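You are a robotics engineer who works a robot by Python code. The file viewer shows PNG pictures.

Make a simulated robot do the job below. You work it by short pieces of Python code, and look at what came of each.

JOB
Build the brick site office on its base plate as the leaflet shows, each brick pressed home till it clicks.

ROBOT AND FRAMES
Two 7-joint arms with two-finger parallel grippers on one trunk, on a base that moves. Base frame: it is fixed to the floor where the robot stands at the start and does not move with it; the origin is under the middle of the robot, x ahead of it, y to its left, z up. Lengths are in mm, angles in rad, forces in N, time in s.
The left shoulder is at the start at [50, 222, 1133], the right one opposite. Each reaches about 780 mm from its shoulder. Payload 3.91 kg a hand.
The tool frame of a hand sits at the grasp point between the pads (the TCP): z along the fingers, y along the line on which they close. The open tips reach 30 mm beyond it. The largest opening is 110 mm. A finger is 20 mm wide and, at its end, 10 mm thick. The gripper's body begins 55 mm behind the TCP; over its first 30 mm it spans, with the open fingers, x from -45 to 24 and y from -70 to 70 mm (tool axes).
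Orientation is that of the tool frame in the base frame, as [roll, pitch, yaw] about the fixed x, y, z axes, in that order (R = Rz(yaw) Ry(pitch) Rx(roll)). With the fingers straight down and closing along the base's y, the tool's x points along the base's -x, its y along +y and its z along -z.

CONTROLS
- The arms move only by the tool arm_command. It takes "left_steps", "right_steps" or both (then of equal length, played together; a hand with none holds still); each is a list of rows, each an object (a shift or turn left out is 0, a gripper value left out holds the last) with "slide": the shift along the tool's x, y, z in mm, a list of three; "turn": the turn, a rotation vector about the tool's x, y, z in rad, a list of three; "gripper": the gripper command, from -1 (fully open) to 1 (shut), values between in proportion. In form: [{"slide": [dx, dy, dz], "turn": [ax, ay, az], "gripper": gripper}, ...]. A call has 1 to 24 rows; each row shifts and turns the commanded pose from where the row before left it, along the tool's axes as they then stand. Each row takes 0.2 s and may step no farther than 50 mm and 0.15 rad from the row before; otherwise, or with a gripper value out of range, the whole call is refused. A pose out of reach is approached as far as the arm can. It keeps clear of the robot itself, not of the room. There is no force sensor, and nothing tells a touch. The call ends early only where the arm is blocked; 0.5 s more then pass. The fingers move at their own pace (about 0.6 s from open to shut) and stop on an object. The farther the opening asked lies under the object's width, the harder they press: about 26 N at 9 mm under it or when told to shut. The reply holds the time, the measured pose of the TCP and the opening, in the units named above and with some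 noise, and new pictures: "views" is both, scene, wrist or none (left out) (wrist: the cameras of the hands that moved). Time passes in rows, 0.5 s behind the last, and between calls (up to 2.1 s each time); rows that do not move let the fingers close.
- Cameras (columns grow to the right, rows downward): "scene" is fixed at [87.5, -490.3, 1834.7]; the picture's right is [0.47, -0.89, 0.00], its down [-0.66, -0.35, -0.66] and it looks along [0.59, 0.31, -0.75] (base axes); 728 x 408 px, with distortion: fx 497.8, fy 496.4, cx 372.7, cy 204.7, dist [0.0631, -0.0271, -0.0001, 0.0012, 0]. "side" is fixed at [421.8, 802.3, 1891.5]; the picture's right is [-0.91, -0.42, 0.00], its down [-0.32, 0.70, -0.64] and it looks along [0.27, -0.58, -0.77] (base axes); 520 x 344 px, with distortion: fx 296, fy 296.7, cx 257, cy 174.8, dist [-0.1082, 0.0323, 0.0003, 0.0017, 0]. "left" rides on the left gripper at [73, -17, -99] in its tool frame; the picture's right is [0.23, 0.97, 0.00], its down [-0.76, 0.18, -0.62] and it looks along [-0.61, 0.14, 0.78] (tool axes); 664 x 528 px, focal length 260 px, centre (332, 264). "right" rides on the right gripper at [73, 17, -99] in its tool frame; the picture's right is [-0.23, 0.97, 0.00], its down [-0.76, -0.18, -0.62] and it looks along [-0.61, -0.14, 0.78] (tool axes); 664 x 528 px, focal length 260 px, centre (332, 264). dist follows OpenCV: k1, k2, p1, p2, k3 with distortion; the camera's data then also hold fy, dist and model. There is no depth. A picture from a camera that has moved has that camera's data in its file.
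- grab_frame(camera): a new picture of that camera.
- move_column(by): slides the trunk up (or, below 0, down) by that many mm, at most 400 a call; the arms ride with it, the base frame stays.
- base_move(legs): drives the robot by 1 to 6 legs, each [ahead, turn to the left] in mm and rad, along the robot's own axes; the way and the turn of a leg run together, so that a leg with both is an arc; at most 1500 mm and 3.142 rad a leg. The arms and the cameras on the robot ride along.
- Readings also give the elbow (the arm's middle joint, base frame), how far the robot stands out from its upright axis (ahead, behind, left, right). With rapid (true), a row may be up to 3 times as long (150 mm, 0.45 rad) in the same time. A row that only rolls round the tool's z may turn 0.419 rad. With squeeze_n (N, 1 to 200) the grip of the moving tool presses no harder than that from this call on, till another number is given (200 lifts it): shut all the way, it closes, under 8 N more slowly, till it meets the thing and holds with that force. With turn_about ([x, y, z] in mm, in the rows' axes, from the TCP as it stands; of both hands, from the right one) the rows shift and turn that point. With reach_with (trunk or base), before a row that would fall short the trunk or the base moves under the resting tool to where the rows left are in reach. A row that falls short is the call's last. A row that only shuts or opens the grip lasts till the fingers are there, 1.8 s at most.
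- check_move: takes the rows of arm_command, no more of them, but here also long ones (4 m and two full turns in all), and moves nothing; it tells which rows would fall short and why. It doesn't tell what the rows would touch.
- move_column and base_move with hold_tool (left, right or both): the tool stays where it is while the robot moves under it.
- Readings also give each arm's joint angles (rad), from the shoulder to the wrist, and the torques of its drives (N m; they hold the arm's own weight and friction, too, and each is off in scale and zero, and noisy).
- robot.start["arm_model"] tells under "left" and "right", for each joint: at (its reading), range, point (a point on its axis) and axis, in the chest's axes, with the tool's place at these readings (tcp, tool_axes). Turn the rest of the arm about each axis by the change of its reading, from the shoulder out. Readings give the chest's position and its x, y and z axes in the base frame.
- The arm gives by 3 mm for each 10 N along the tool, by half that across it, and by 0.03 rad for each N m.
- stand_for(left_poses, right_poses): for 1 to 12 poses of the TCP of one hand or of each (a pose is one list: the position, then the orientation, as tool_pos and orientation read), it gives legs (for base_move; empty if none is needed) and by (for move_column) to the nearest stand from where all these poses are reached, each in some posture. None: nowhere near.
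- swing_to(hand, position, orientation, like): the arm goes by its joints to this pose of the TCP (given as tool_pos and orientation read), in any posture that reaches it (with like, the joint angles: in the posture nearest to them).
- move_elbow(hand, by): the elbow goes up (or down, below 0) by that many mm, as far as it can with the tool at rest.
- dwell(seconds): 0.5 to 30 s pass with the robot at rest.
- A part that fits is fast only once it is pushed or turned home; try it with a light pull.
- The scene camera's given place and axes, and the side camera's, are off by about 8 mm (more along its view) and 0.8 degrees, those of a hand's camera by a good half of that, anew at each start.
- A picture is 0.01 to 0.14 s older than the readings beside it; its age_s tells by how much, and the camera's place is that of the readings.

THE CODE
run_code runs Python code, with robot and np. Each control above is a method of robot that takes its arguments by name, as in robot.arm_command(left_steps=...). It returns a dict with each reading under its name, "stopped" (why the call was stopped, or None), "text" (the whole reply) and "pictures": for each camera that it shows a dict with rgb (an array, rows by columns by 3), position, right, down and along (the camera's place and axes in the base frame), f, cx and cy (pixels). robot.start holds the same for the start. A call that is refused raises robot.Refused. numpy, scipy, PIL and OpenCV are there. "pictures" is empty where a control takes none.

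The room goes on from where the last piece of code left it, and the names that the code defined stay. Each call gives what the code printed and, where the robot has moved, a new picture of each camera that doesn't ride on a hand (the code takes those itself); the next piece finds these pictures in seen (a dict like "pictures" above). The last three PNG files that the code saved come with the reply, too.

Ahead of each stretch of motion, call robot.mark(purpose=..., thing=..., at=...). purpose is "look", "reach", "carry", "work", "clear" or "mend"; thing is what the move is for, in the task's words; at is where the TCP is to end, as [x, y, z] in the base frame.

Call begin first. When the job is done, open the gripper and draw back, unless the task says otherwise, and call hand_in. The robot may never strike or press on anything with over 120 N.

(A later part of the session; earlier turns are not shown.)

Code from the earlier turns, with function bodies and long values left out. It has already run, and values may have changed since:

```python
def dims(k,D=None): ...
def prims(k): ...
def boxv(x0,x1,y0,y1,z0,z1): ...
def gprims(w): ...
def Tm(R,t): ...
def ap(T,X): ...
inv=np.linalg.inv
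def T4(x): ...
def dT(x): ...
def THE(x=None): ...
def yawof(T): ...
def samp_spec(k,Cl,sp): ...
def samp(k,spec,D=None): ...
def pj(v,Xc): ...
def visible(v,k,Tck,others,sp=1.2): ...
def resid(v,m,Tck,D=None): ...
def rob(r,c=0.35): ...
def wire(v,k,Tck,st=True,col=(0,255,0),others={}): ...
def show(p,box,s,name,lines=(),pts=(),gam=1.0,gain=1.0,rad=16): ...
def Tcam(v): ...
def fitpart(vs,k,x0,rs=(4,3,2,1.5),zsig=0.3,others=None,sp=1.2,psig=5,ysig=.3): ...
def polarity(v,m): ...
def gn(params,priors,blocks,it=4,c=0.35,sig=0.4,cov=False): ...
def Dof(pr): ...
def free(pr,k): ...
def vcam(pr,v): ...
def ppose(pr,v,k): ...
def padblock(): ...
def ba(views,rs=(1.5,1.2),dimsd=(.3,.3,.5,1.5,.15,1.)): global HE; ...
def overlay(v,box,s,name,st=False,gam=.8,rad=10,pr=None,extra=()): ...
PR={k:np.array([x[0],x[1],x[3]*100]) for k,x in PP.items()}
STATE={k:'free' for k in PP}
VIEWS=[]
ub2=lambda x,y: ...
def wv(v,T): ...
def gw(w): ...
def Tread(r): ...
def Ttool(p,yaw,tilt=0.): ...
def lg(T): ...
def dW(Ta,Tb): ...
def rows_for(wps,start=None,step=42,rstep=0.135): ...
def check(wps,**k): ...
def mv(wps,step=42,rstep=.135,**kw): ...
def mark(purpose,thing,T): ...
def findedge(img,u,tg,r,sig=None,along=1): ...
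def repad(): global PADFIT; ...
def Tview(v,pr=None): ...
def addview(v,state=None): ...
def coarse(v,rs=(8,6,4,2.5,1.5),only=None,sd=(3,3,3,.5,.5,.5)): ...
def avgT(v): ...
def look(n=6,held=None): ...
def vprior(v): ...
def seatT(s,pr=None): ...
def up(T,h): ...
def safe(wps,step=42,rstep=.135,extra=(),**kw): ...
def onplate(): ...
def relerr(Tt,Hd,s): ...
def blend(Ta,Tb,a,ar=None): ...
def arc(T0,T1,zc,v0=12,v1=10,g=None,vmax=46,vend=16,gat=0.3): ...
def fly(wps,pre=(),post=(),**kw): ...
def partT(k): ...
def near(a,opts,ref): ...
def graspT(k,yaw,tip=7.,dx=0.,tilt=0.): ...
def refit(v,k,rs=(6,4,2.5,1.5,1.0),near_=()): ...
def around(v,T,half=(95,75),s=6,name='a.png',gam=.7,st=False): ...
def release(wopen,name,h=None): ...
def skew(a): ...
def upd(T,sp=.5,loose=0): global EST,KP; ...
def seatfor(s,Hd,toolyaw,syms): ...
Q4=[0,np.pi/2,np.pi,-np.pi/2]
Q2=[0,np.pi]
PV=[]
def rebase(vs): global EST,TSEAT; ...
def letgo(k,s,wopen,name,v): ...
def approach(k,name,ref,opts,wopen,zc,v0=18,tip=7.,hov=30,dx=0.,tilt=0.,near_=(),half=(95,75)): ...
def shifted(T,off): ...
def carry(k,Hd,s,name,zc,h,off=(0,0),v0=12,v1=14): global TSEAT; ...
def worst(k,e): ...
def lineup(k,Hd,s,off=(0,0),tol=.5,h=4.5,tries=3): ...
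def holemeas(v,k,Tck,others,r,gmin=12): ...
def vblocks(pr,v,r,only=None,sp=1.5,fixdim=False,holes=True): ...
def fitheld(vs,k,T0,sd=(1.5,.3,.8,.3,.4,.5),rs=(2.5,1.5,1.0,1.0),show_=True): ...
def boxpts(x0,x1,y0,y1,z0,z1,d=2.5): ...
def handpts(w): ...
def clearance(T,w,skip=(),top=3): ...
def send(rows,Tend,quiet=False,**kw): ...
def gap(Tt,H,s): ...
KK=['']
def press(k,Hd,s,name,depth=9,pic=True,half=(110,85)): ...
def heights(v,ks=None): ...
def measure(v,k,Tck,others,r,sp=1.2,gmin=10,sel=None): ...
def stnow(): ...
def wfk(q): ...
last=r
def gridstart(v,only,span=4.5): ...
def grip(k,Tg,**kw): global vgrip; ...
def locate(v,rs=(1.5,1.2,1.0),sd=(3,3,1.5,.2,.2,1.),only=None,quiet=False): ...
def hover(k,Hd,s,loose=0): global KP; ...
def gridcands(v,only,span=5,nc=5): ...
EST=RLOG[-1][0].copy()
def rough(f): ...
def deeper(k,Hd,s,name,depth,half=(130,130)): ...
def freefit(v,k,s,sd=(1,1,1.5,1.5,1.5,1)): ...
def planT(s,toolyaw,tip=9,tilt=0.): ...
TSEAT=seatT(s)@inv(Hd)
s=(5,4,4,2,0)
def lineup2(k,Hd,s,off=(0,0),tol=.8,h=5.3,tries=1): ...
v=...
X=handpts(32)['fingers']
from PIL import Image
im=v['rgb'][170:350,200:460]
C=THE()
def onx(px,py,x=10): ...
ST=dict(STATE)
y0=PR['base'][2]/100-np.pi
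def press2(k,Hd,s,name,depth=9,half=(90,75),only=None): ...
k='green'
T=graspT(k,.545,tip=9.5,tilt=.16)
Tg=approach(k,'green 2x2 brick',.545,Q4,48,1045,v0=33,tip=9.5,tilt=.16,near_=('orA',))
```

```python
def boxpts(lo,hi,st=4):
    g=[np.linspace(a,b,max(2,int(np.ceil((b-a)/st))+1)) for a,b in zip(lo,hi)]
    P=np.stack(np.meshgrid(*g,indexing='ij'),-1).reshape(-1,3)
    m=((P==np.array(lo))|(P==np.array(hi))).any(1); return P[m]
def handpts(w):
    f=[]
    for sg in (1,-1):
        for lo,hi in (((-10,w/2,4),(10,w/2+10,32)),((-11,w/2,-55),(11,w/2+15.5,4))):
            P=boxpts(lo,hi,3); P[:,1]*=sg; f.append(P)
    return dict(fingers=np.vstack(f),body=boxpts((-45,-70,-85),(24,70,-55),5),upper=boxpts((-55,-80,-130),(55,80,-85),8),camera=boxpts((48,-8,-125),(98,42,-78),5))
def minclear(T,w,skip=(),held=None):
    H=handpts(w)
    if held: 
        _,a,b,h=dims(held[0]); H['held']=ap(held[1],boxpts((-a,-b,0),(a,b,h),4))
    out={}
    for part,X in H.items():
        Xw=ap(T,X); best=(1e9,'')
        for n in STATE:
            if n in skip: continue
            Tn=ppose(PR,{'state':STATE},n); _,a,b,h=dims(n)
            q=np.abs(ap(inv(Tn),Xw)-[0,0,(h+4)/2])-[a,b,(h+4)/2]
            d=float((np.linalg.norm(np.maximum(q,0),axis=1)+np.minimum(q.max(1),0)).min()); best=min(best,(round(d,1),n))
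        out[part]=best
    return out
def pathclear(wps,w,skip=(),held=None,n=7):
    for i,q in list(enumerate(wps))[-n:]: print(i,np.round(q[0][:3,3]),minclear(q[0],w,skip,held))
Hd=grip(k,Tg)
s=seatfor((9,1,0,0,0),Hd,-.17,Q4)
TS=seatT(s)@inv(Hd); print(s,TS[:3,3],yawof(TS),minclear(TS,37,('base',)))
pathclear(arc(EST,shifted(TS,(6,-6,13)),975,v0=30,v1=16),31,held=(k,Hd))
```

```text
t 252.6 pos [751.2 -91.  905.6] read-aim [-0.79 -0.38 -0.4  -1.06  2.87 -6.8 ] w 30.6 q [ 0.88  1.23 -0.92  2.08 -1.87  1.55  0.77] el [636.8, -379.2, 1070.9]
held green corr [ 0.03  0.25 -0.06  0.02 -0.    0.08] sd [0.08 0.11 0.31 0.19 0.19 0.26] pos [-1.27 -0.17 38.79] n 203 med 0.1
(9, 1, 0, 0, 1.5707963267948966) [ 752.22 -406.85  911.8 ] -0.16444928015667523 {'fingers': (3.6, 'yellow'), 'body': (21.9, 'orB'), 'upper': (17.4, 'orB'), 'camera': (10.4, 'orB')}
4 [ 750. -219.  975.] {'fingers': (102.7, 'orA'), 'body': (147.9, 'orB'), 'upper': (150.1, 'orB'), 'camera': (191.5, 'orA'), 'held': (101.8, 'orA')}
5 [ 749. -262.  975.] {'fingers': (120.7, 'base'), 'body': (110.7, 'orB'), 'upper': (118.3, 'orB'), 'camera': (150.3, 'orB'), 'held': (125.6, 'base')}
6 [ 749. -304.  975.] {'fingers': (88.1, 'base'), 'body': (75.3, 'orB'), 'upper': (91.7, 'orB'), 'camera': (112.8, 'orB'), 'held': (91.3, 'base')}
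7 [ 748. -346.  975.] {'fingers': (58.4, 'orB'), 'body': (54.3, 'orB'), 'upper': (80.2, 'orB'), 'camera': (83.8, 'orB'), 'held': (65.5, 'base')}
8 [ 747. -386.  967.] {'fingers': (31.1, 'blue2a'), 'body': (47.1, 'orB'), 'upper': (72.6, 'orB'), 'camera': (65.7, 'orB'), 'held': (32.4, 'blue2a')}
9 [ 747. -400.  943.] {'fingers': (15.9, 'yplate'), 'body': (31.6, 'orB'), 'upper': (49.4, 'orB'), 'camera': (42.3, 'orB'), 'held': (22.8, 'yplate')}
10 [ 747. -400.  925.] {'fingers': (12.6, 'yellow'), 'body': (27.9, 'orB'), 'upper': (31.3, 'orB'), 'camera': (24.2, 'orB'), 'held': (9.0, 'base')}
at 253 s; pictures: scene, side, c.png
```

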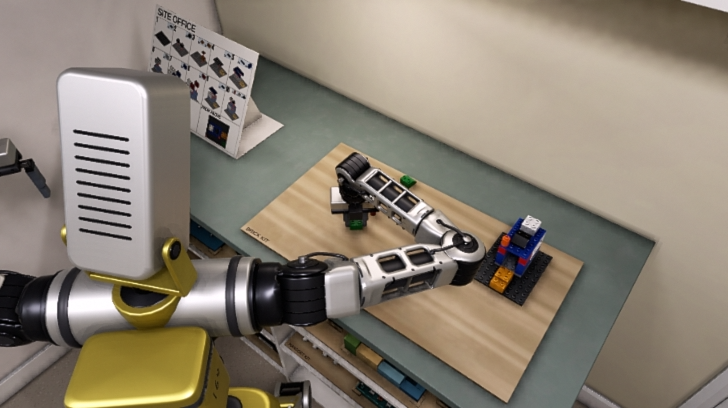

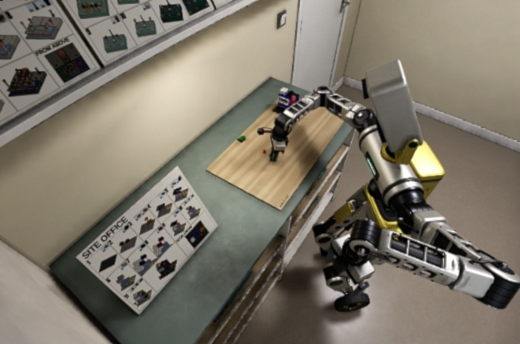

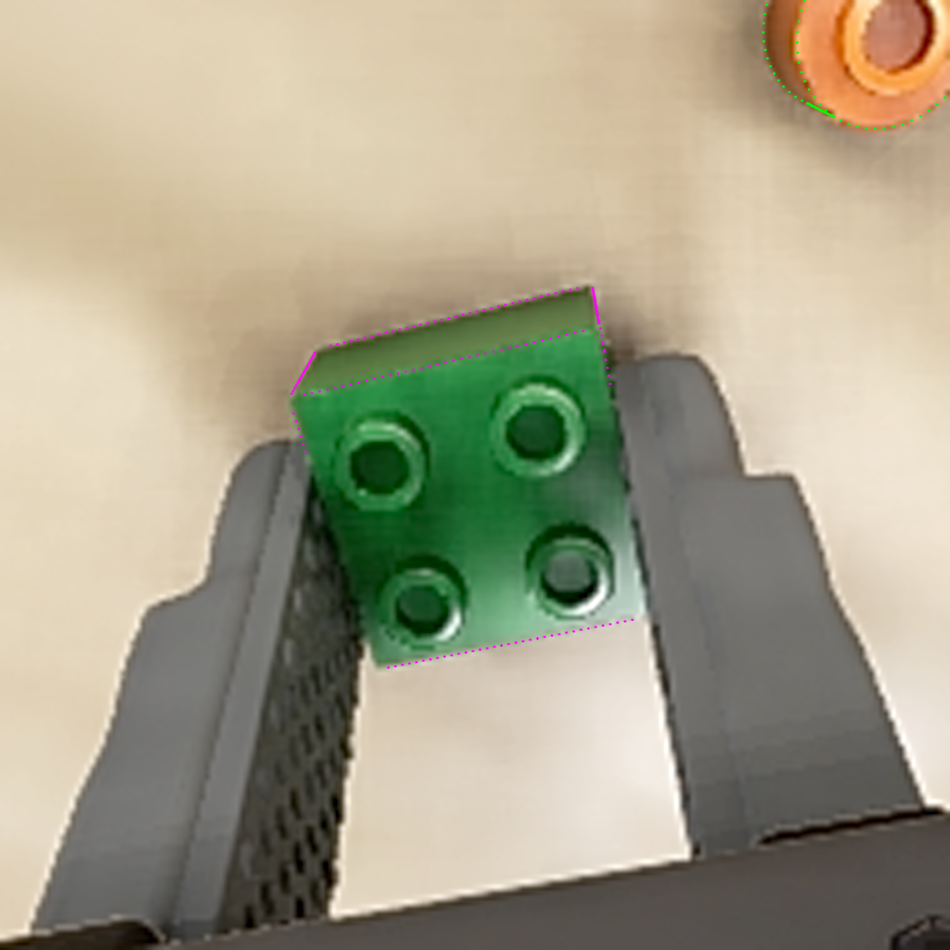

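```python
Hd=carry(k,Hd,s,'green 2x2 brick',972,13,off=(5,-6),v0=30,v1=16)
v=VIEWS[-1]; heights(v)
```

```text
t 255.1 pos [ 749.  -400.6  927. ] read-aim [ 0.74 -0.48  2.2  -9.77 -0.79 -0.06] w 30.6 q [ 0.94  2.09 -1.31  1.92 -1.48  1.06  0.59] el [463.1, -474.7, 1214.4]
starts [(504, [0.6, -0.6, 0.0]), (488, [0.9, -1.0, 0.4]), (481, [0.5, -0.9, 0.2])]
view 131 [ 0.67 -0.69 -0.13  0.85 -0.32  0.19] sd [0.04 0.03 0.06 0.04 0.05 0.05] 913 med 0.3 {'base': (128, 0.16), 'base.': (142, 0.23), 'yellow': (81, 0.27), 'yellow.': (24, 0.37), 'yplate': (45, 0.31), 'yplate.': (24, 0.51), 'blue6a': (65, 0.53), 'winA': (33, 0.35), 'blue2a': (74, 0.37), 'redB': (74, 0.27), 'blueplate': (61, 0.16), 'blueplate.': (11, 0.53), 'orB': (85, 0.3), 'orB.': (10, 0.35), 'kslope': (56, 0.55)}
  measured [ 4.01 -6.18 14.24  1.99 -1.11 -0.08]  filtered [ 4.02 -6.23 14.18  0.28 -0.07 -0.03]
held green corr [-0.01  0.2  -0.22  0.03 -0.02  0.12] sd [0.07 0.09 0.25 0.18 0.19 0.24] pos [-1.35 -0.21 38.93] n 401 med 0.14
    yellow dz -0.0 +- 0.24 tilt [-4.8 -1.3] n 153
    yplate dz 0.33 +- 0.21 tilt [-1.2  2.1] n 91
    grey dz -0.0 +- 2.0 tilt [0.1 0.1] n 5
    blue6a dz 1.42 +- 1.33 tilt [-0.2  1.2] n 111
    winA dz 0.6 +- 1.46 tilt [ 1.5 -0.3] n 48
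    blue2a dz -0.15 +- 1.19 tilt [2.  1.4] n 109
    redB dz -0.14 +- 0.76 tilt [ 4.8 -1.6] n 111
    blueplate dz 0.15 +- 0.24 tilt [2.3 0.3] n 115
    orB dz 0.07 +- 0.13 tilt [-4.4  4.1] n 138
    kslope dz 0.0 +- 0.31 tilt [-1.7  5.2] n 88
at 255 s; pictures: scene, side, b.png
```

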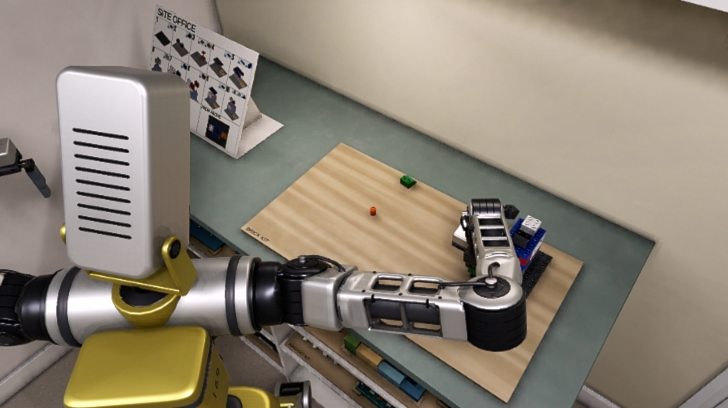

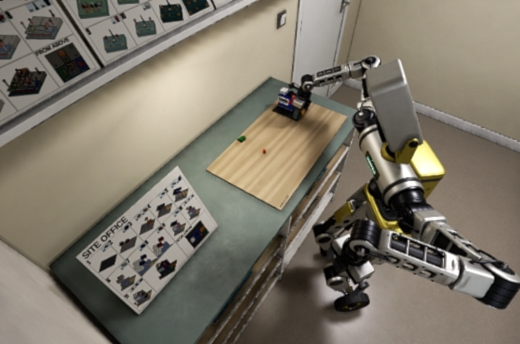

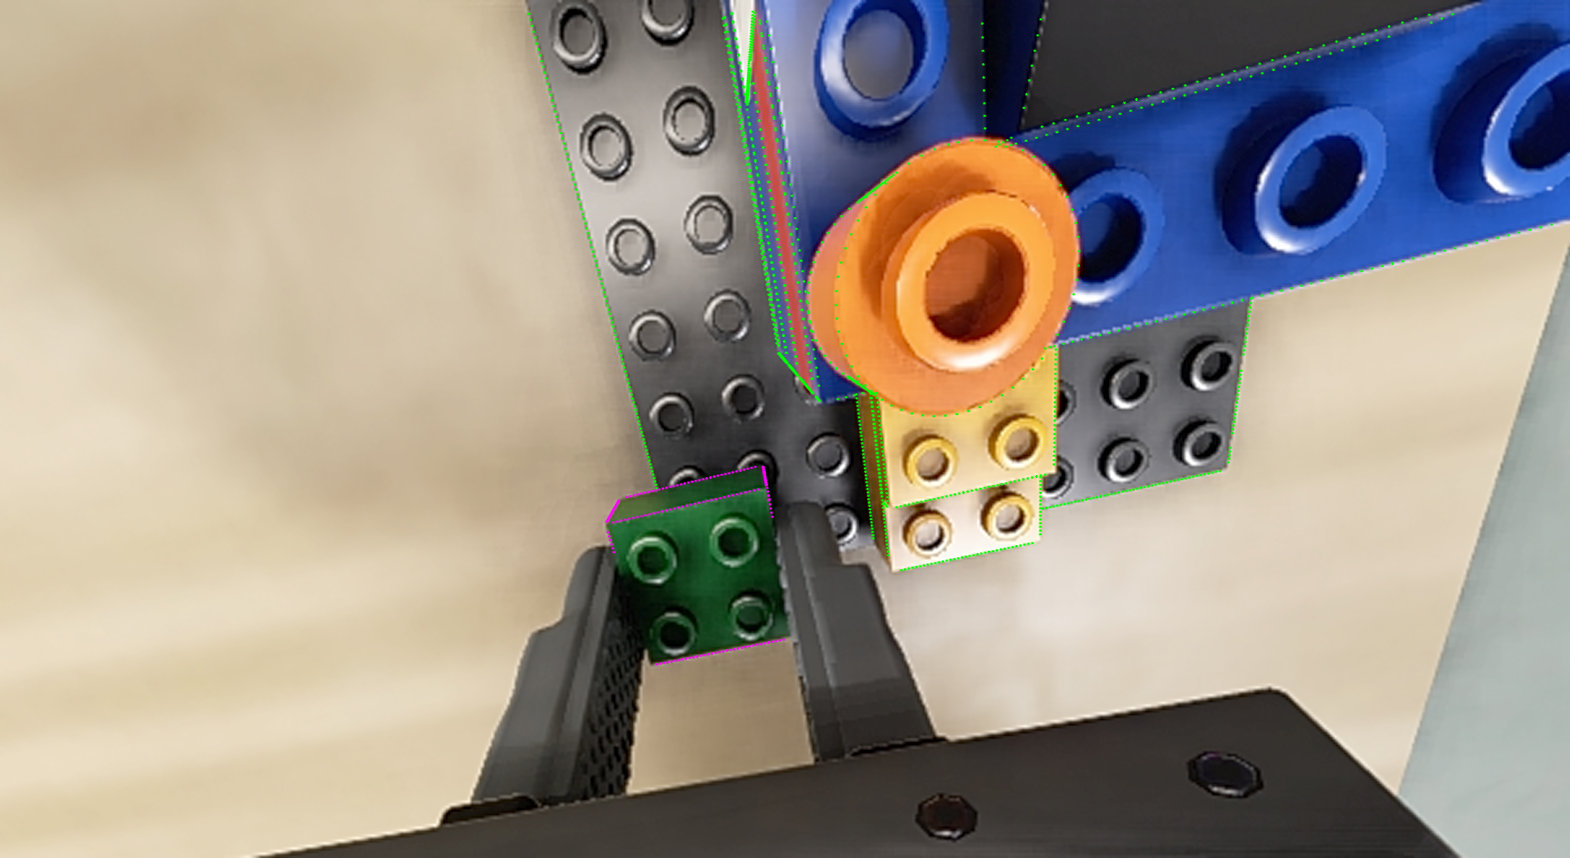

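```python
_onplate=onplate
def onplate(): return [n for n in _onplate() if n in LOW] if LOW else _onplate()
LOW=['base','yellow','yplate','green','blackA','blackB','grey']
Tl=locate(v,only=onplate()); print(relerr(Tl,Hd,s)); upd(Tl,.25); PV.clear()
ok=lineup2(k,Hd,s,off=(0,0))
print(ok)
if ok:
    v,Tt=press2(k,Hd,s,'green 2x2 brick',depth=9.5)
```

```text
starts [(329, [0.3, -1.1, 0.1]), (313, [0.2, -1.2, -0.2]), (305, [0.2, -1.1, -0.1])]
view 131 [ 0.39 -1.16  0.54  0.12  0.06  0.16] sd [0.11 0.08 0.13 0.12 0.17 0.09] 449 med 0.21 {'base': (127, 0.11), 'base.': (140, 0.28), 'yellow': (89, 0.3), 'yellow.': (24, 0.14), 'yplate': (45, 0.17), 'yplate.': (24, 0.21)}
[ 4.08 -6.39 13.4   9.37  2.73 -0.51]
t 256.0 pos [ 751.1 -408.4  916.5] read-aim [-1.17 -1.49 -0.76  0.83 -3.65  2.08] w 30.6 q [ 0.94  2.08 -1.35  1.89 -1.47  1.03  0.56] el [464.9, -475.1, 1214.3]
starts [(246, [-0.5, -1.3, 0.2]), (245, [-0.5, -1.2, 0.2]), (242, [-0.6, -1.2, 0.1])]
view 132 [-0.47 -1.28 -0.55  0.24  0.1   0.24] sd [0.11 0.08 0.12 0.13 0.17 0.08] 335 med 0.19 {'base': (120, 0.12), 'base.': (131, 0.29), 'yellow': (35, 0.19), 'yellow.': (12, 0.09), 'yplate': (37, 0.1)}
  measured [ 0.8  -0.27  5.18 -3.65  4.13 -0.07]  filtered [ 0.7  -0.11  5.2  -0.24  0.26 -0.02]
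t 256.3 pos [ 751.2 -408.4  917. ] read-aim [-1.07 -1.49  0.14 -1.95 -1.16  1.59] w 30.6 q [ 0.94  2.08 -1.34  1.89 -1.48  1.03  0.56] el [464.9, -475.1, 1214.3]
starts [(245, [0.0, -0.8, 0.1]), (243, [-0.0, -0.8, 0.1]), (172, [-0.8, -1.1, -0.2])]
view 133 [ 0.09 -0.86 -0.58  0.12  0.12  0.18] sd [0.11 0.08 0.12 0.13 0.17 0.09] 337 med 0.19 {'base': (120, 0.14), 'base.': (130, 0.26), 'yellow': (38, 0.12), 'yellow.': (12, 0.16), 'yplate': (37, 0.06)}
  measured [ 0.76 -0.06  6.01  0.03  2.61  0.16]  filtered [ 0.65 -0.04  5.74  0.01  0.16  0.03]
True
t 258.0 pos [ 752.7 -407.9  911.9] read-aim [-0.29 -0.87  9.44 -3.58 -4.94  0.42] w 30.6 q [ 0.94  2.06 -1.36  1.87 -1.48  1.02  0.56] el [467.4, -475.3, 1208.1]
starts [(215, [-0.7, -1.5, 0.2]), (214, [-0.8, -1.5, 0.1]), (203, [-0.9, -1.5, -0.0])]
view 134 [-0.61 -1.5  -0.4   0.29  0.14  0.26] sd [0.12 0.09 0.13 0.16 0.23 0.08] 308 med 0.18 {'base': (117, 0.12), 'base.': (130, 0.3), 'yellow': (26, 0.11), 'yplate': (35, 0.19)}
  by the old grip [ 0.    0.15  0.26  0.38  6.63 -0.76] gap 0.14
held green corr [-0.06 -0.06 -0.22  0.02 -0.08  0.04] sd [0.13 0.15 0.37 0.41 0.44 0.27] pos [-1.45 -0.27 39.15] n 199 med 0.13
  refitted [ 0.06  0.08  0.04  1.2   6.8  -0.32] gap 0.12
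at 258 s; pictures: scene, side, a.png
```

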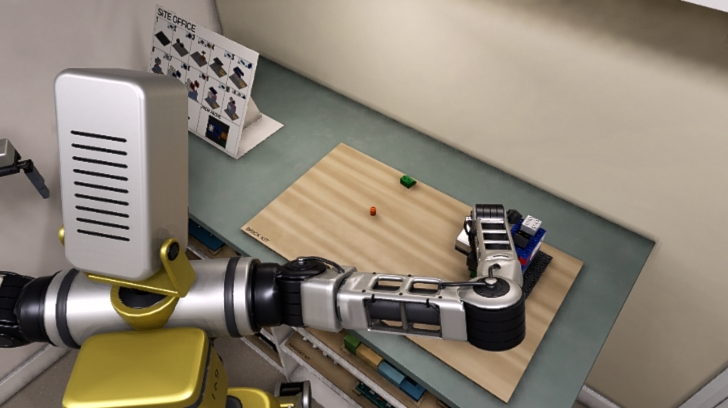

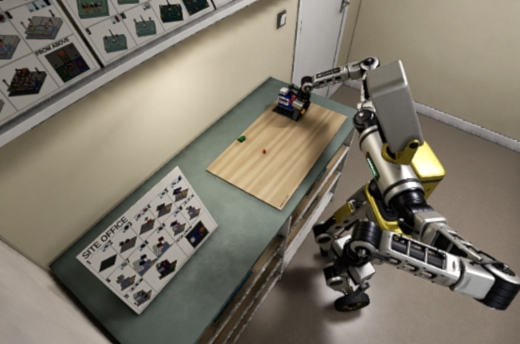

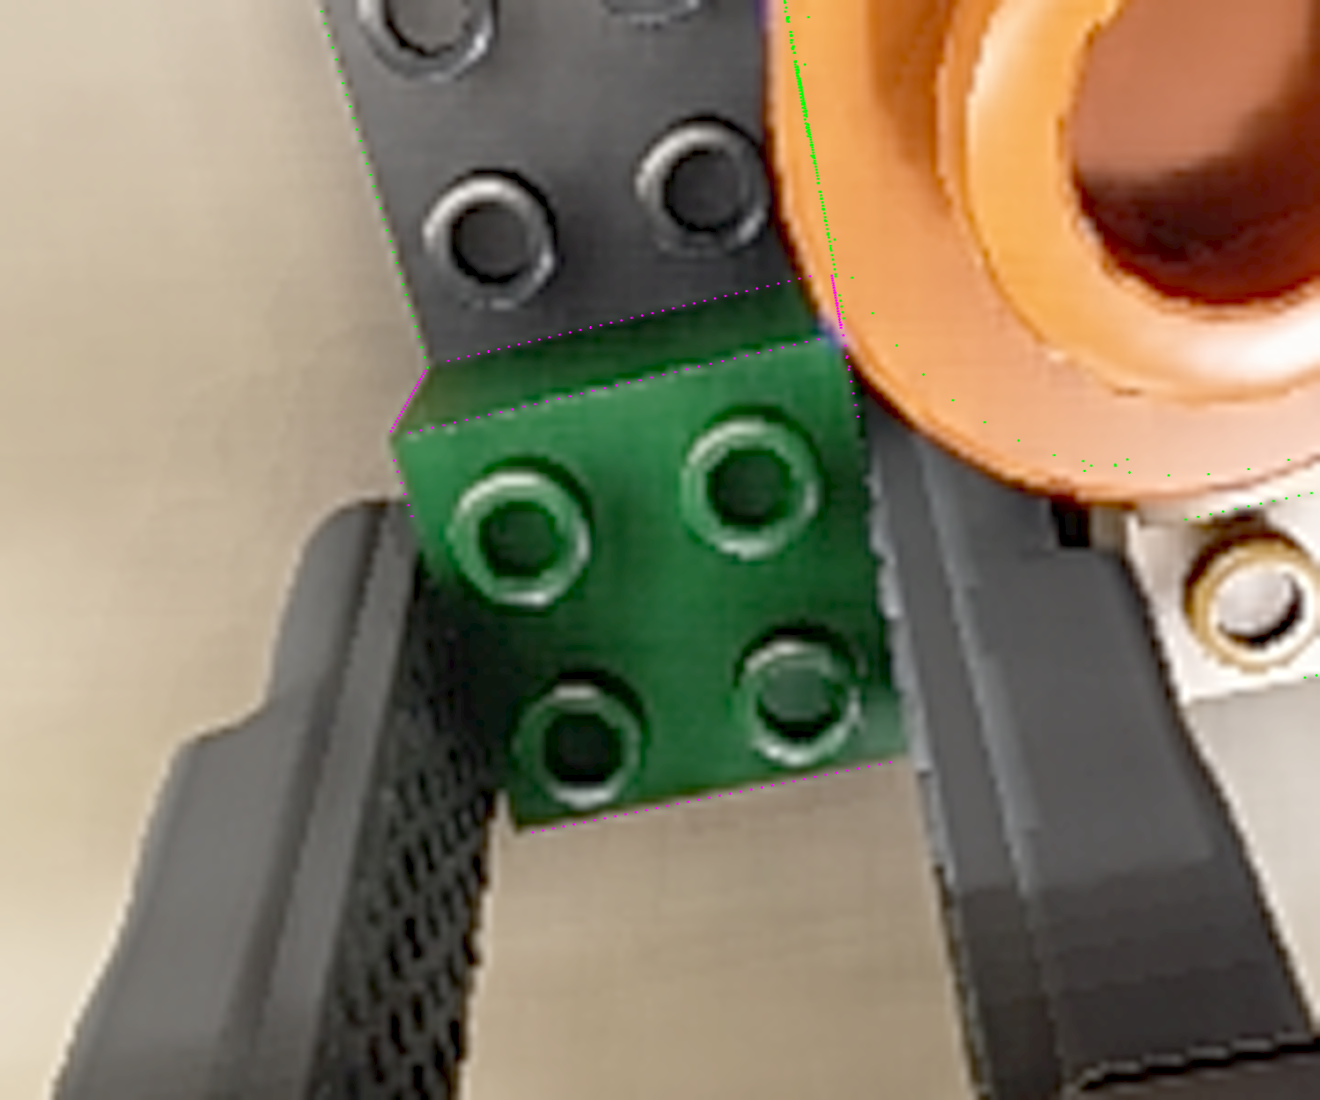

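```python
letgo(k,s,36.5,'green 2x2 brick',v)
print(last['right_width'])
k='gslope'
T=graspT(k,2.864,tip=9.5,dx=4.5,tilt=.16); w=arc(EST,up(T,30),992,v0=45,v1=4)
print(len(w)); pathclear(w[:10],37,skip=('base',),n=10); print(minclear(T,48,(k,)))
c=robot.check_move(right_steps=rows_for(w[1::2]+[w[-1],(T,None)],step=200,rstep=1))['text']; print(c)
print([round(yawof(q[0]),2) for q in w])
```

```text
plate [ 812.47 -466.39  297.93] shift [ 0.14 -1.22 -0.44  1.87]
36.9
24
0 [ 752. -408.  933.] {'fingers': (3.5, 'yplate'), 'body': (22.4, 'orB'), 'upper': (38.4, 'orB'), 'camera': (31.5, 'orB')}
1 [ 753. -408.  962.] {'fingers': (20.7, 'blue2a'), 'body': (39.6, 'orB'), 'upper': (66.8, 'orB'), 'camera': (60.5, 'orB')}
2 [ 757. -402.  978.] {'fingers': (13.8, 'redB'), 'body': (50.9, 'orB'), 'upper': (80.9, 'orB'), 'camera': (76.1, 'orB')}
3 [ 765. -391.  987.] {'fingers': (8.8, 'orB'), 'body': (57.5, 'orB'), 'upper': (87.5, 'orB'), 'camera': (85.9, 'orB')}
4 [ 775. -377.  991.] {'fingers': (19.9, 'orB'), 'body': (58.1, 'orB'), 'upper': (88.2, 'orB'), 'camera': (95.1, 'orB')}
5 [ 786. -363.  992.] {'fingers': (32.0, 'orB'), 'body': (55.3, 'orB'), 'upper': (85.2, 'orB'), 'camera': (106.8, 'orB')}
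6 [ 796. -349.  992.] {'fingers': (49.0, 'orB'), 'body': (53.1, 'orB'), 'upper': (81.5, 'orB'), 'camera': (121.8, 'orB')}
7 [ 806. -335.  992.] {'fingers': (67.0, 'orB'), 'body': (54.8, 'orB'), 'upper': (81.2, 'orB'), 'camera': (139.3, 'orB')}
8 [ 816. -321.  992.] {'fingers': (86.8, 'orB'), 'body': (66.5, 'orB'), 'upper': (85.1, 'orB'), 'camera': (158.3, 'orB')}
9 [ 827. -307.  992.] {'fingers': (106.1, 'blueplate'), 'body': (84.0, 'orB'), 'upper': (94.7, 'white'), 'camera': (178.1, 'orB')}
{'fingers': (119.9, 'orA'), 'body': (140.5, 'orA'), 'upper': (143.4, 'orA'), 'camera': (119.6, 'orA')}
every row is in reach
[-0.16, -0.12, 0.02, 0.16, 0.29, 0.43, 0.57, 0.7, 0.84, 0.98, 1.12, 1.25, 1.39, 1.53, 1.66, 1.8, 1.94, 2.07, 2.21, 2.35, 2.49, 2.62, 2.76, 2.86]
at 259 s; pictures: scene, side
```

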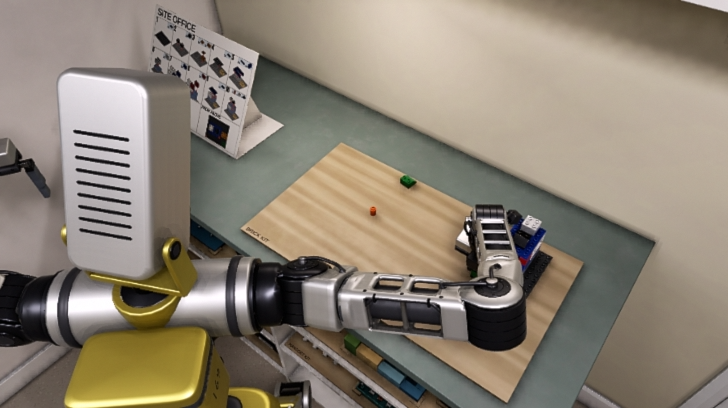

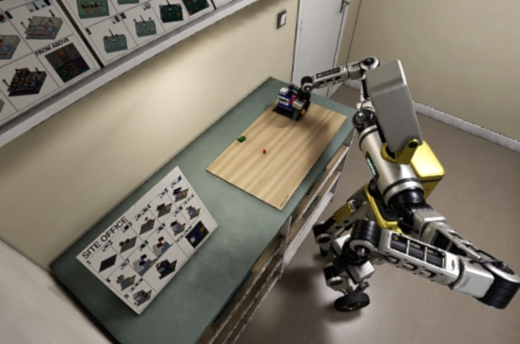

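```python
_arc=arc; BUMP=[None]
def arc(T0,T1,zc,**kw):
    w=_arc(T0,T1,zc,**kw)
    if BUMP[0] is None: return w
    end,vec=BUMP[0]; P=(T0 if end==0 else T1)[:2,3]; L=np.linalg.norm(T1[:2,3]-T0[:2,3]); out=[]
    for q in w:
        d=np.linalg.norm(q[0][:2,3]-P); b=(1-np.exp(-d/22))*np.cos(min(d/L,1)*np.pi/2)**2
        out.append((shifted(q[0],(vec[0]*b,vec[1]*b,0)),)+tuple(q[1:]))
    return out
BUMP[0]=(0,(24,-14))
w=arc(EST,up(T,30),988,v0=45,v1=4); pathclear(w[:8],37,skip=('base',),n=8)
assert min(minclear(q[0],42,('base',))['fingers'][0] for q in w[2:9])>14
Tg=approach(k,'green slope brick',2.864,Q2,48,988,v0=45,tip=9.5,dx=4.5,tilt=.16)
BUMP[0]=None
print(np.round(dW(EST,Tg),1))
```

```text
0 [ 752. -408.  933.] {'fingers': (3.5, 'yplate'), 'body': (22.4, 'orB'), 'upper': (38.4, 'orB'), 'camera': (31.5, 'orB')}
1 [ 752. -407.  962.] {'fingers': (21.2, 'blue2a'), 'body': (39.8, 'orB'), 'upper': (66.8, 'orB'), 'camera': (60.4, 'orB')}
2 [ 751. -395.  977.] {'fingers': (21.3, 'redB'), 'body': (51.4, 'orB'), 'upper': (80.6, 'orB'), 'camera': (75.0, 'orB')}
3 [ 753. -377.  984.] {'fingers': (27.0, 'orB'), 'body': (56.4, 'orB'), 'upper': (86.4, 'orB'), 'camera': (84.5, 'orB')}
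4 [ 759. -361.  987.] {'fingers': (39.9, 'orB'), 'body': (57.3, 'orB'), 'upper': (86.4, 'orB'), 'camera': (95.2, 'orB')}
5 [ 768. -346.  988.] {'fingers': (50.1, 'orB'), 'body': (55.6, 'orB'), 'upper': (83.8, 'orB'), 'camera': (107.9, 'orB')}
6 [ 778. -333.  988.] {'fingers': (62.4, 'orB'), 'body': (52.2, 'orB'), 'upper': (79.8, 'orB'), 'camera': (123.4, 'orB')}
7 [ 789. -320.  988.] {'fingers': (78.4, 'orB'), 'body': (54.4, 'orB'), 'upper': (77.4, 'orB'), 'camera': (141.2, 'orB')}
yaw 2.844000348240257
t 264.5 pos [ 949.4 -140.2  935.5] read-aim [ 0.21  0.14 -0.5  -2.52  3.9   3.58] w 47.4 q [ 1.38  0.73 -1.04  0.6  -1.89  1.8  -2.47] el [700.5, -232.6, 1099.8]
refit gslope [ 950.13 -140.41  -29.85] moved [ 1.2  -0.15 -0.09] view [ 0.08 -0.01 -0.17  0.01 -0.05  0.  ] {'gslope': (244, 0.15), 'gslope.': (24, 0.17)}
[-1.5  0.4 29.9 -0.2  0.2  1.8]
at 264 s; pictures: scene, side, c.png
```

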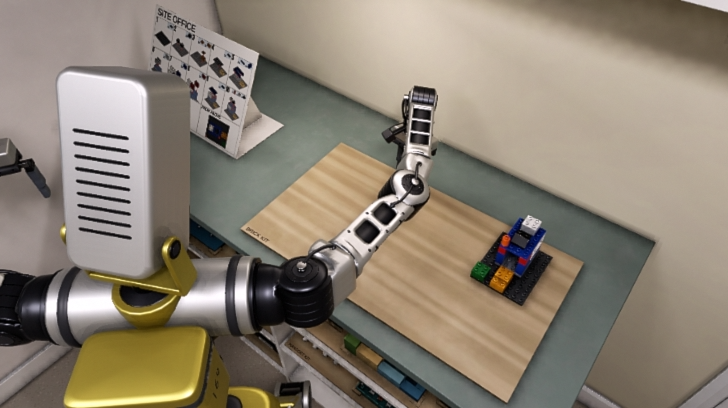

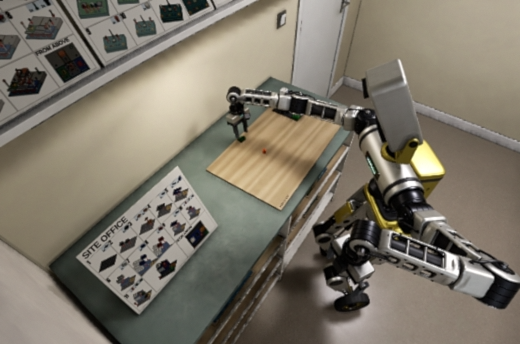

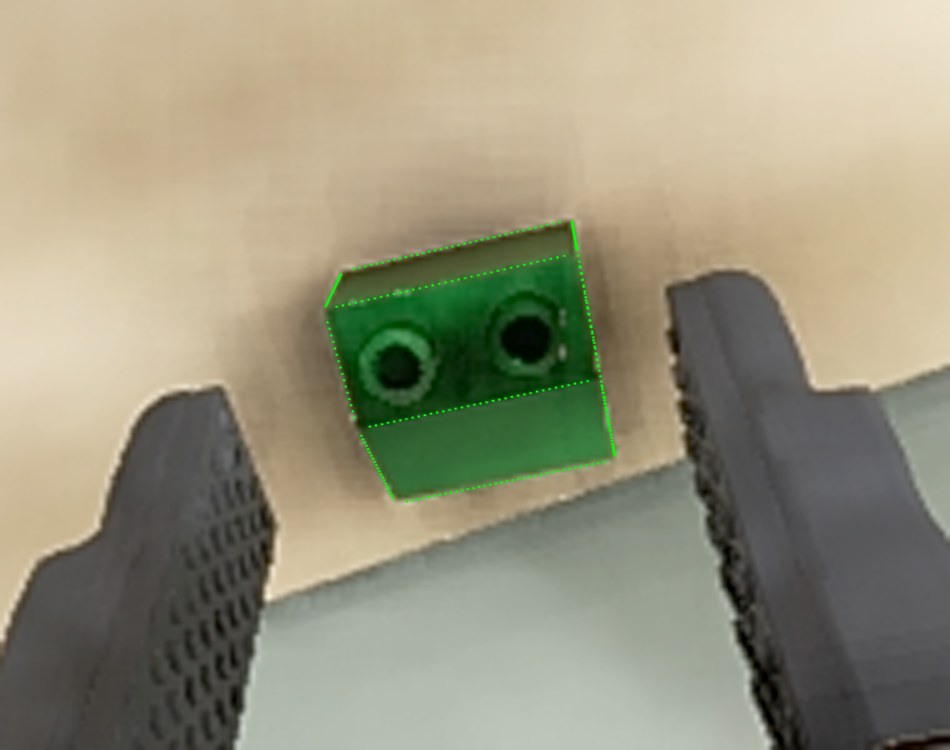

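```python
Hd=grip(k,Tg)
s=(9,1,1,0,0)
TS=seatT(s)@inv(Hd); print(TS[:3,3],yawof(TS),minclear(TS,37,('base','green')))
BUMP[0]=(1,(26,-14))
w=arc(EST,shifted(TS,(6,-6,13)),985,v0=20,v1=12); pathclear(w,31,held=(k,Hd),n=10)
print([round(yawof(q[0]),2) for q in w])
```

```text
t 266.4 pos [ 950.3 -139.7  905.6] read-aim [-0.09  0.79 -0.4  -4.04  2.29  2.64] w 30.7 q [ 1.33  0.71 -1.05  0.55 -1.88  1.74 -2.5 ] el [702.1, -224.4, 1091.9]
held gslope corr [ 0.18  0.02 -0.14  0.01  0.03 -0.05] sd [0.14 0.1  0.38 0.2  0.19 0.27] pos [-6.16 -0.18 38.37] n 218 med 0.2
[ 756.99 -408.85  931.34] -0.16182038743740546 {'fingers': (3.6, 'yplate'), 'body': (17.7, 'orB'), 'upper': (36.2, 'orB'), 'camera': (29.9, 'orB')}
14 [ 813. -288.  985.] {'fingers': (118.7, 'green'), 'body': (85.0, 'orB'), 'upper': (93.3, 'orB'), 'camera': (182.7, 'orB'), 'held': (107.4, 'green')}
15 [ 801. -301.  985.] {'fingers': (101.5, 'green'), 'body': (66.2, 'orB'), 'upper': (80.0, 'orB'), 'camera': (162.9, 'orB'), 'held': (92.3, 'green')}
16 [ 790. -313.  985.] {'fingers': (85.9, 'green'), 'body': (54.8, 'orB'), 'upper': (75.0, 'orB'), 'camera': (143.7, 'orB'), 'held': (79.3, 'green')}
17 [ 778. -326.  985.] {'fingers': (71.5, 'orB'), 'body': (51.5, 'orB'), 'upper': (77.3, 'orB'), 'camera': (125.6, 'orB'), 'held': (68.6, 'green')}
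18 [ 768. -339.  985.] {'fingers': (60.1, 'orB'), 'body': (54.7, 'orB'), 'upper': (81.5, 'orB'), 'camera': (109.6, 'orB'), 'held': (59.6, 'green')}
19 [ 758. -353.  985.] {'fingers': (50.3, 'orB'), 'body': (55.5, 'orB'), 'upper': (84.2, 'orB'), 'camera': (96.2, 'orB'), 'held': (52.5, 'green')}
20 [ 752. -369.  982.] {'fingers': (36.7, 'orB'), 'body': (54.8, 'orB'), 'upper': (84.4, 'orB'), 'camera': (84.5, 'orB'), 'held': (47.0, 'green')}
21 [ 750. -387.  976.] {'fingers': (27.4, 'orB'), 'body': (51.1, 'orB'), 'upper': (80.0, 'orB'), 'camera': (74.2, 'orB'), 'held': (34.2, 'blue2a')}
22 [ 752. -401.  962.] {'fingers': (22.6, 'blue2a'), 'body': (40.5, 'orB'), 'upper': (67.1, 'orB'), 'camera': (60.6, 'orB'), 'held': (23.7, 'blue2a')}
23 [ 752. -402.  944.] {'fingers': (14.7, 'green'), 'body': (28.6, 'orB'), 'upper': (50.0, 'orB'), 'camera': (43.1, 'orB'), 'held': (9.0, 'green')}
[2.84, 2.7, 2.57, 2.44, 2.3, 2.17, 2.03, 1.9, 1.76, 1.63, 1.5, 1.36, 1.23, 1.09, 0.96, 0.82, 0.69, 0.55, 0.42, 0.29, 0.15, 0.02, -0.12, -0.16]
at 266 s; pictures: scene, side, c.png
```

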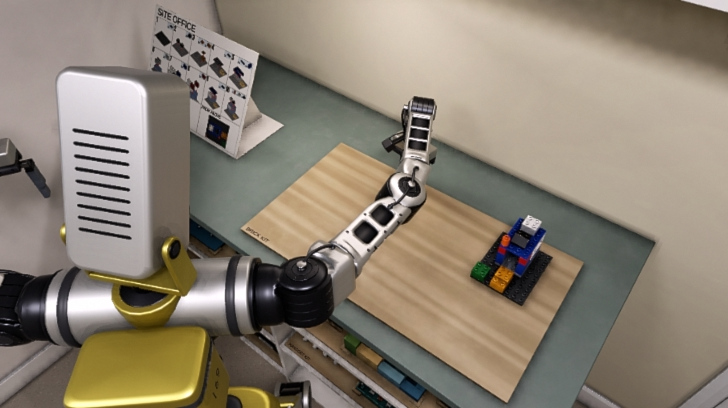

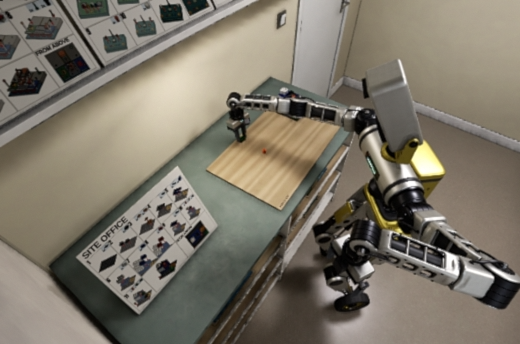

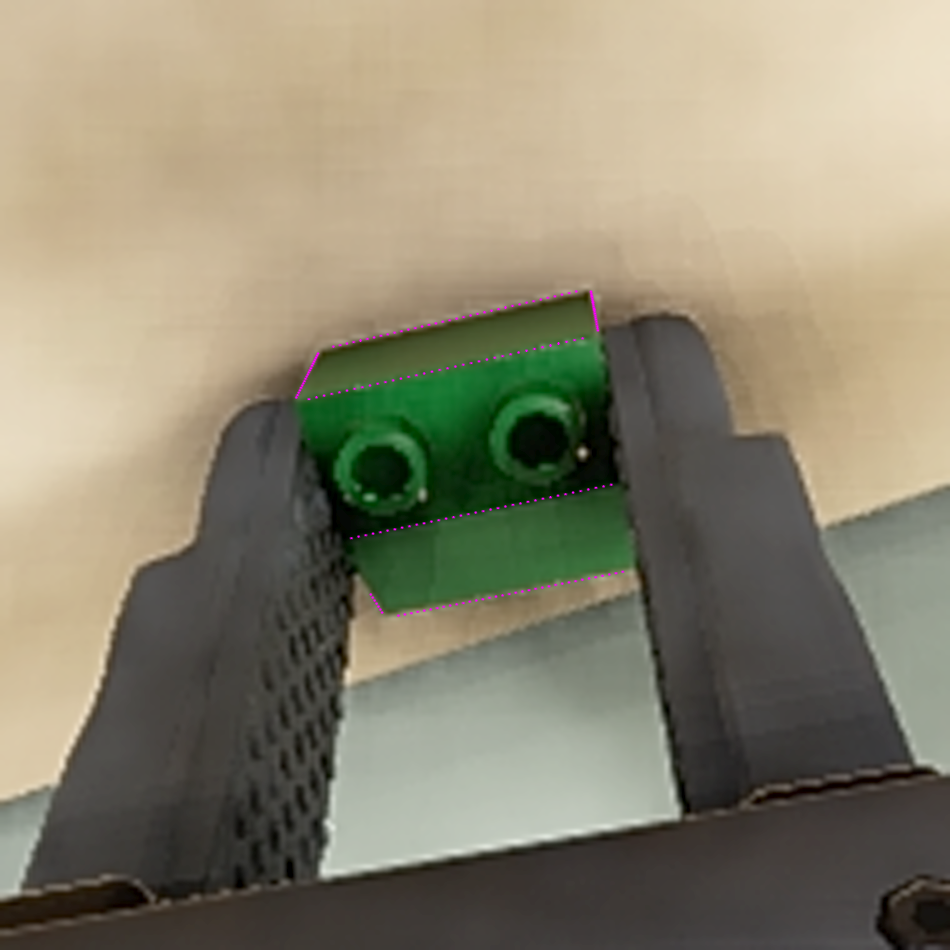

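```python
Hd=carry(k,Hd,s,'green slope brick',985,13,off=(5,-5),v0=20,v1=12)
BUMP[0]=None
v=VIEWS[-1]
```

```text
t 271.7 pos [ 752.1 -403.1  942. ] read-aim [-0.77  0.01 -2.34 -2.13  3.75  0.39] w 30.2 q [ 0.9   2.11 -1.24  1.9  -1.43  1.09  0.55] el [460.4, -474.2, 1221.8]
starts [(407, [-0.0, 0.9, 0.0]), (407, [-0.0, 0.9, 0.0]), (360, [-0.1, 0.8, -0.3])]
view 137 [-0.01  0.91  0.09  0.03  0.09  0.02] sd [0.13 0.1  0.14 0.13 0.17 0.08] 550 med 0.2 {'base': (133, 0.18), 'base.': (164, 0.27), 'yellow': (72, 0.25), 'yellow.': (23, 0.19), 'yplate': (44, 0.17), 'yplate.': (24, 0.17), 'green': (90, 0.14)}
  measured [ 5.54 -3.68 10.53  2.74 -1.66  0.31]  filtered [ 5.45 -3.85 10.67 -0.04  0.    0.2 ]
held gslope corr [ 0.18 -0.01 -0.22  0.04  0.04 -0.11] sd [0.11 0.08 0.31 0.19 0.18 0.26] pos [-6.17 -0.21 38.45] n 429 med 0.22
at 272 s; pictures: scene, side, b.png
```

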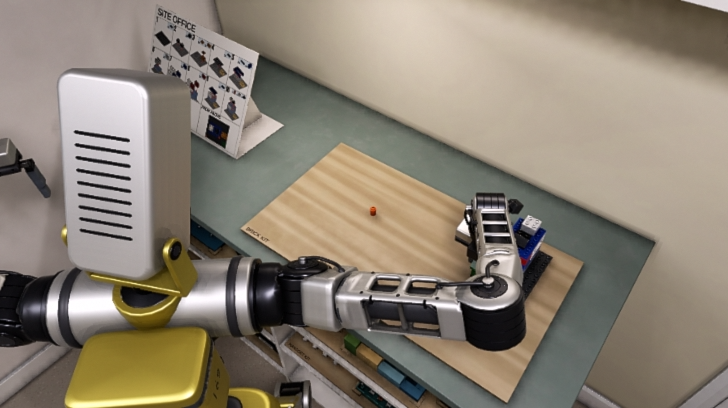

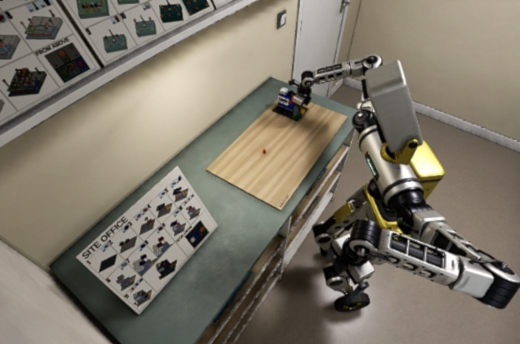

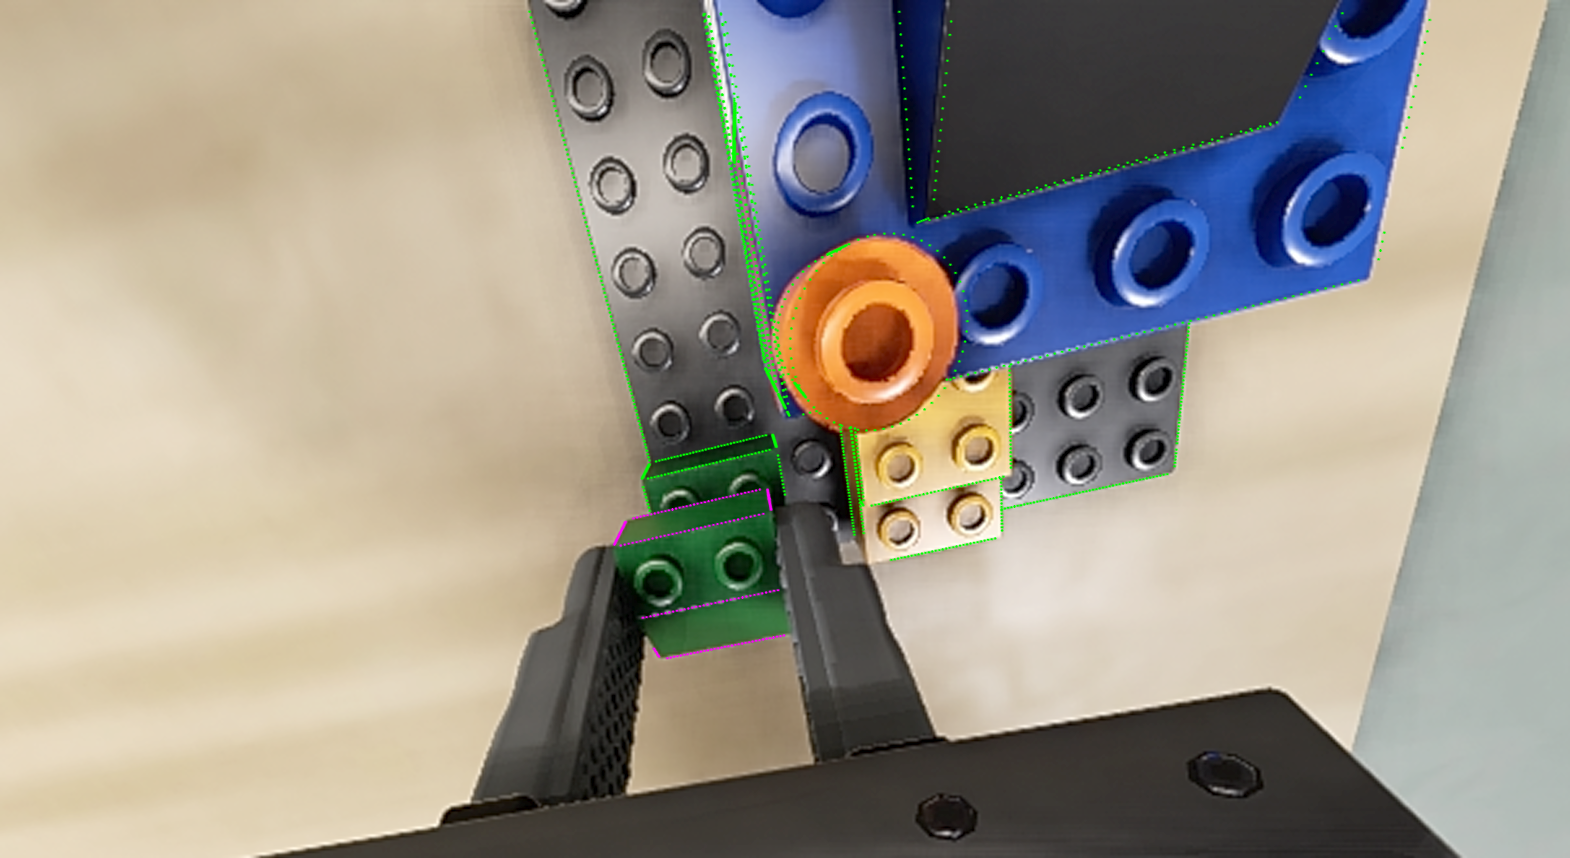

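```python
ok=lineup2(k,Hd,s,off=(0,0),tol=.85)
print(ok)
if ok:
    v,Tt=press2(k,Hd,s,'green slope brick',depth=9.5)
```

```text
t 272.3 pos [ 756.3 -408.1  937.7] read-aim [-0.69  0.78  0.98 -3.81  0.85  1.68] w 30.2 q [ 0.9   2.09 -1.25  1.87 -1.42  1.08  0.53] el [462.8, -472.9, 1220.7]
starts [(301, [-0.5, -0.2, 0.1]), (301, [-0.5, -0.3, 0.1]), (301, [-0.5, -0.3, 0.1])]
view 138 [-0.48 -0.28  0.26  0.17  0.07  0.14] sd [0.13 0.11 0.14 0.14 0.18 0.08] 433 med 0.21 {'base': (132, 0.16), 'base.': (141, 0.26), 'yellow': (38, 0.2), 'yellow.': (12, 0.17), 'yplate': (39, 0.18), 'green': (71, 0.19)}
  measured [ 0.44 -0.38  6.28  2.95 -1.07  2.45]  filtered [ 0.31 -0.38  6.06  0.22 -0.08  0.96]
True
t 273.9 pos [ 757.1 -407.9  932.2] read-aim [-0.64  1.1  10.28 -2.35 -2.42 -4.  ] w 30.2 q [ 0.89  2.08 -1.27  1.86 -1.43  1.05  0.54] el [467.1, -475.6, 1220.3]
starts [(286, [-0.3, 0.2, -0.1]), (283, [-0.3, 0.2, -0.1]), (279, [-0.3, 0.2, -0.1])]
view 139 [-0.32  0.17 -0.05  0.11  0.15 -0.1 ] sd [0.15 0.12 0.15 0.18 0.23 0.08] 392 med 0.21 {'base': (129, 0.17), 'base.': (136, 0.27), 'yellow': (30, 0.22), 'yellow.': (12, 0.16), 'yplate': (35, 0.17), 'green': (50, 0.15)}
  by the old grip [ 0.02  0.1  -0.22  1.78  2.97 -2.95] gap -0.25
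held gslope corr [ 0.06 -0.12 -0.3   0.14  0.05 -0.01] sd [0.18 0.13 0.44 0.45 0.4  0.28] pos [-6.28 -0.32 38.73] n 169 med 0.2
  refitted [ 0.08 -0.01 -0.51  3.13  3.52 -3.04] gap -0.32
at 274 s; pictures: scene, side, a.png
```

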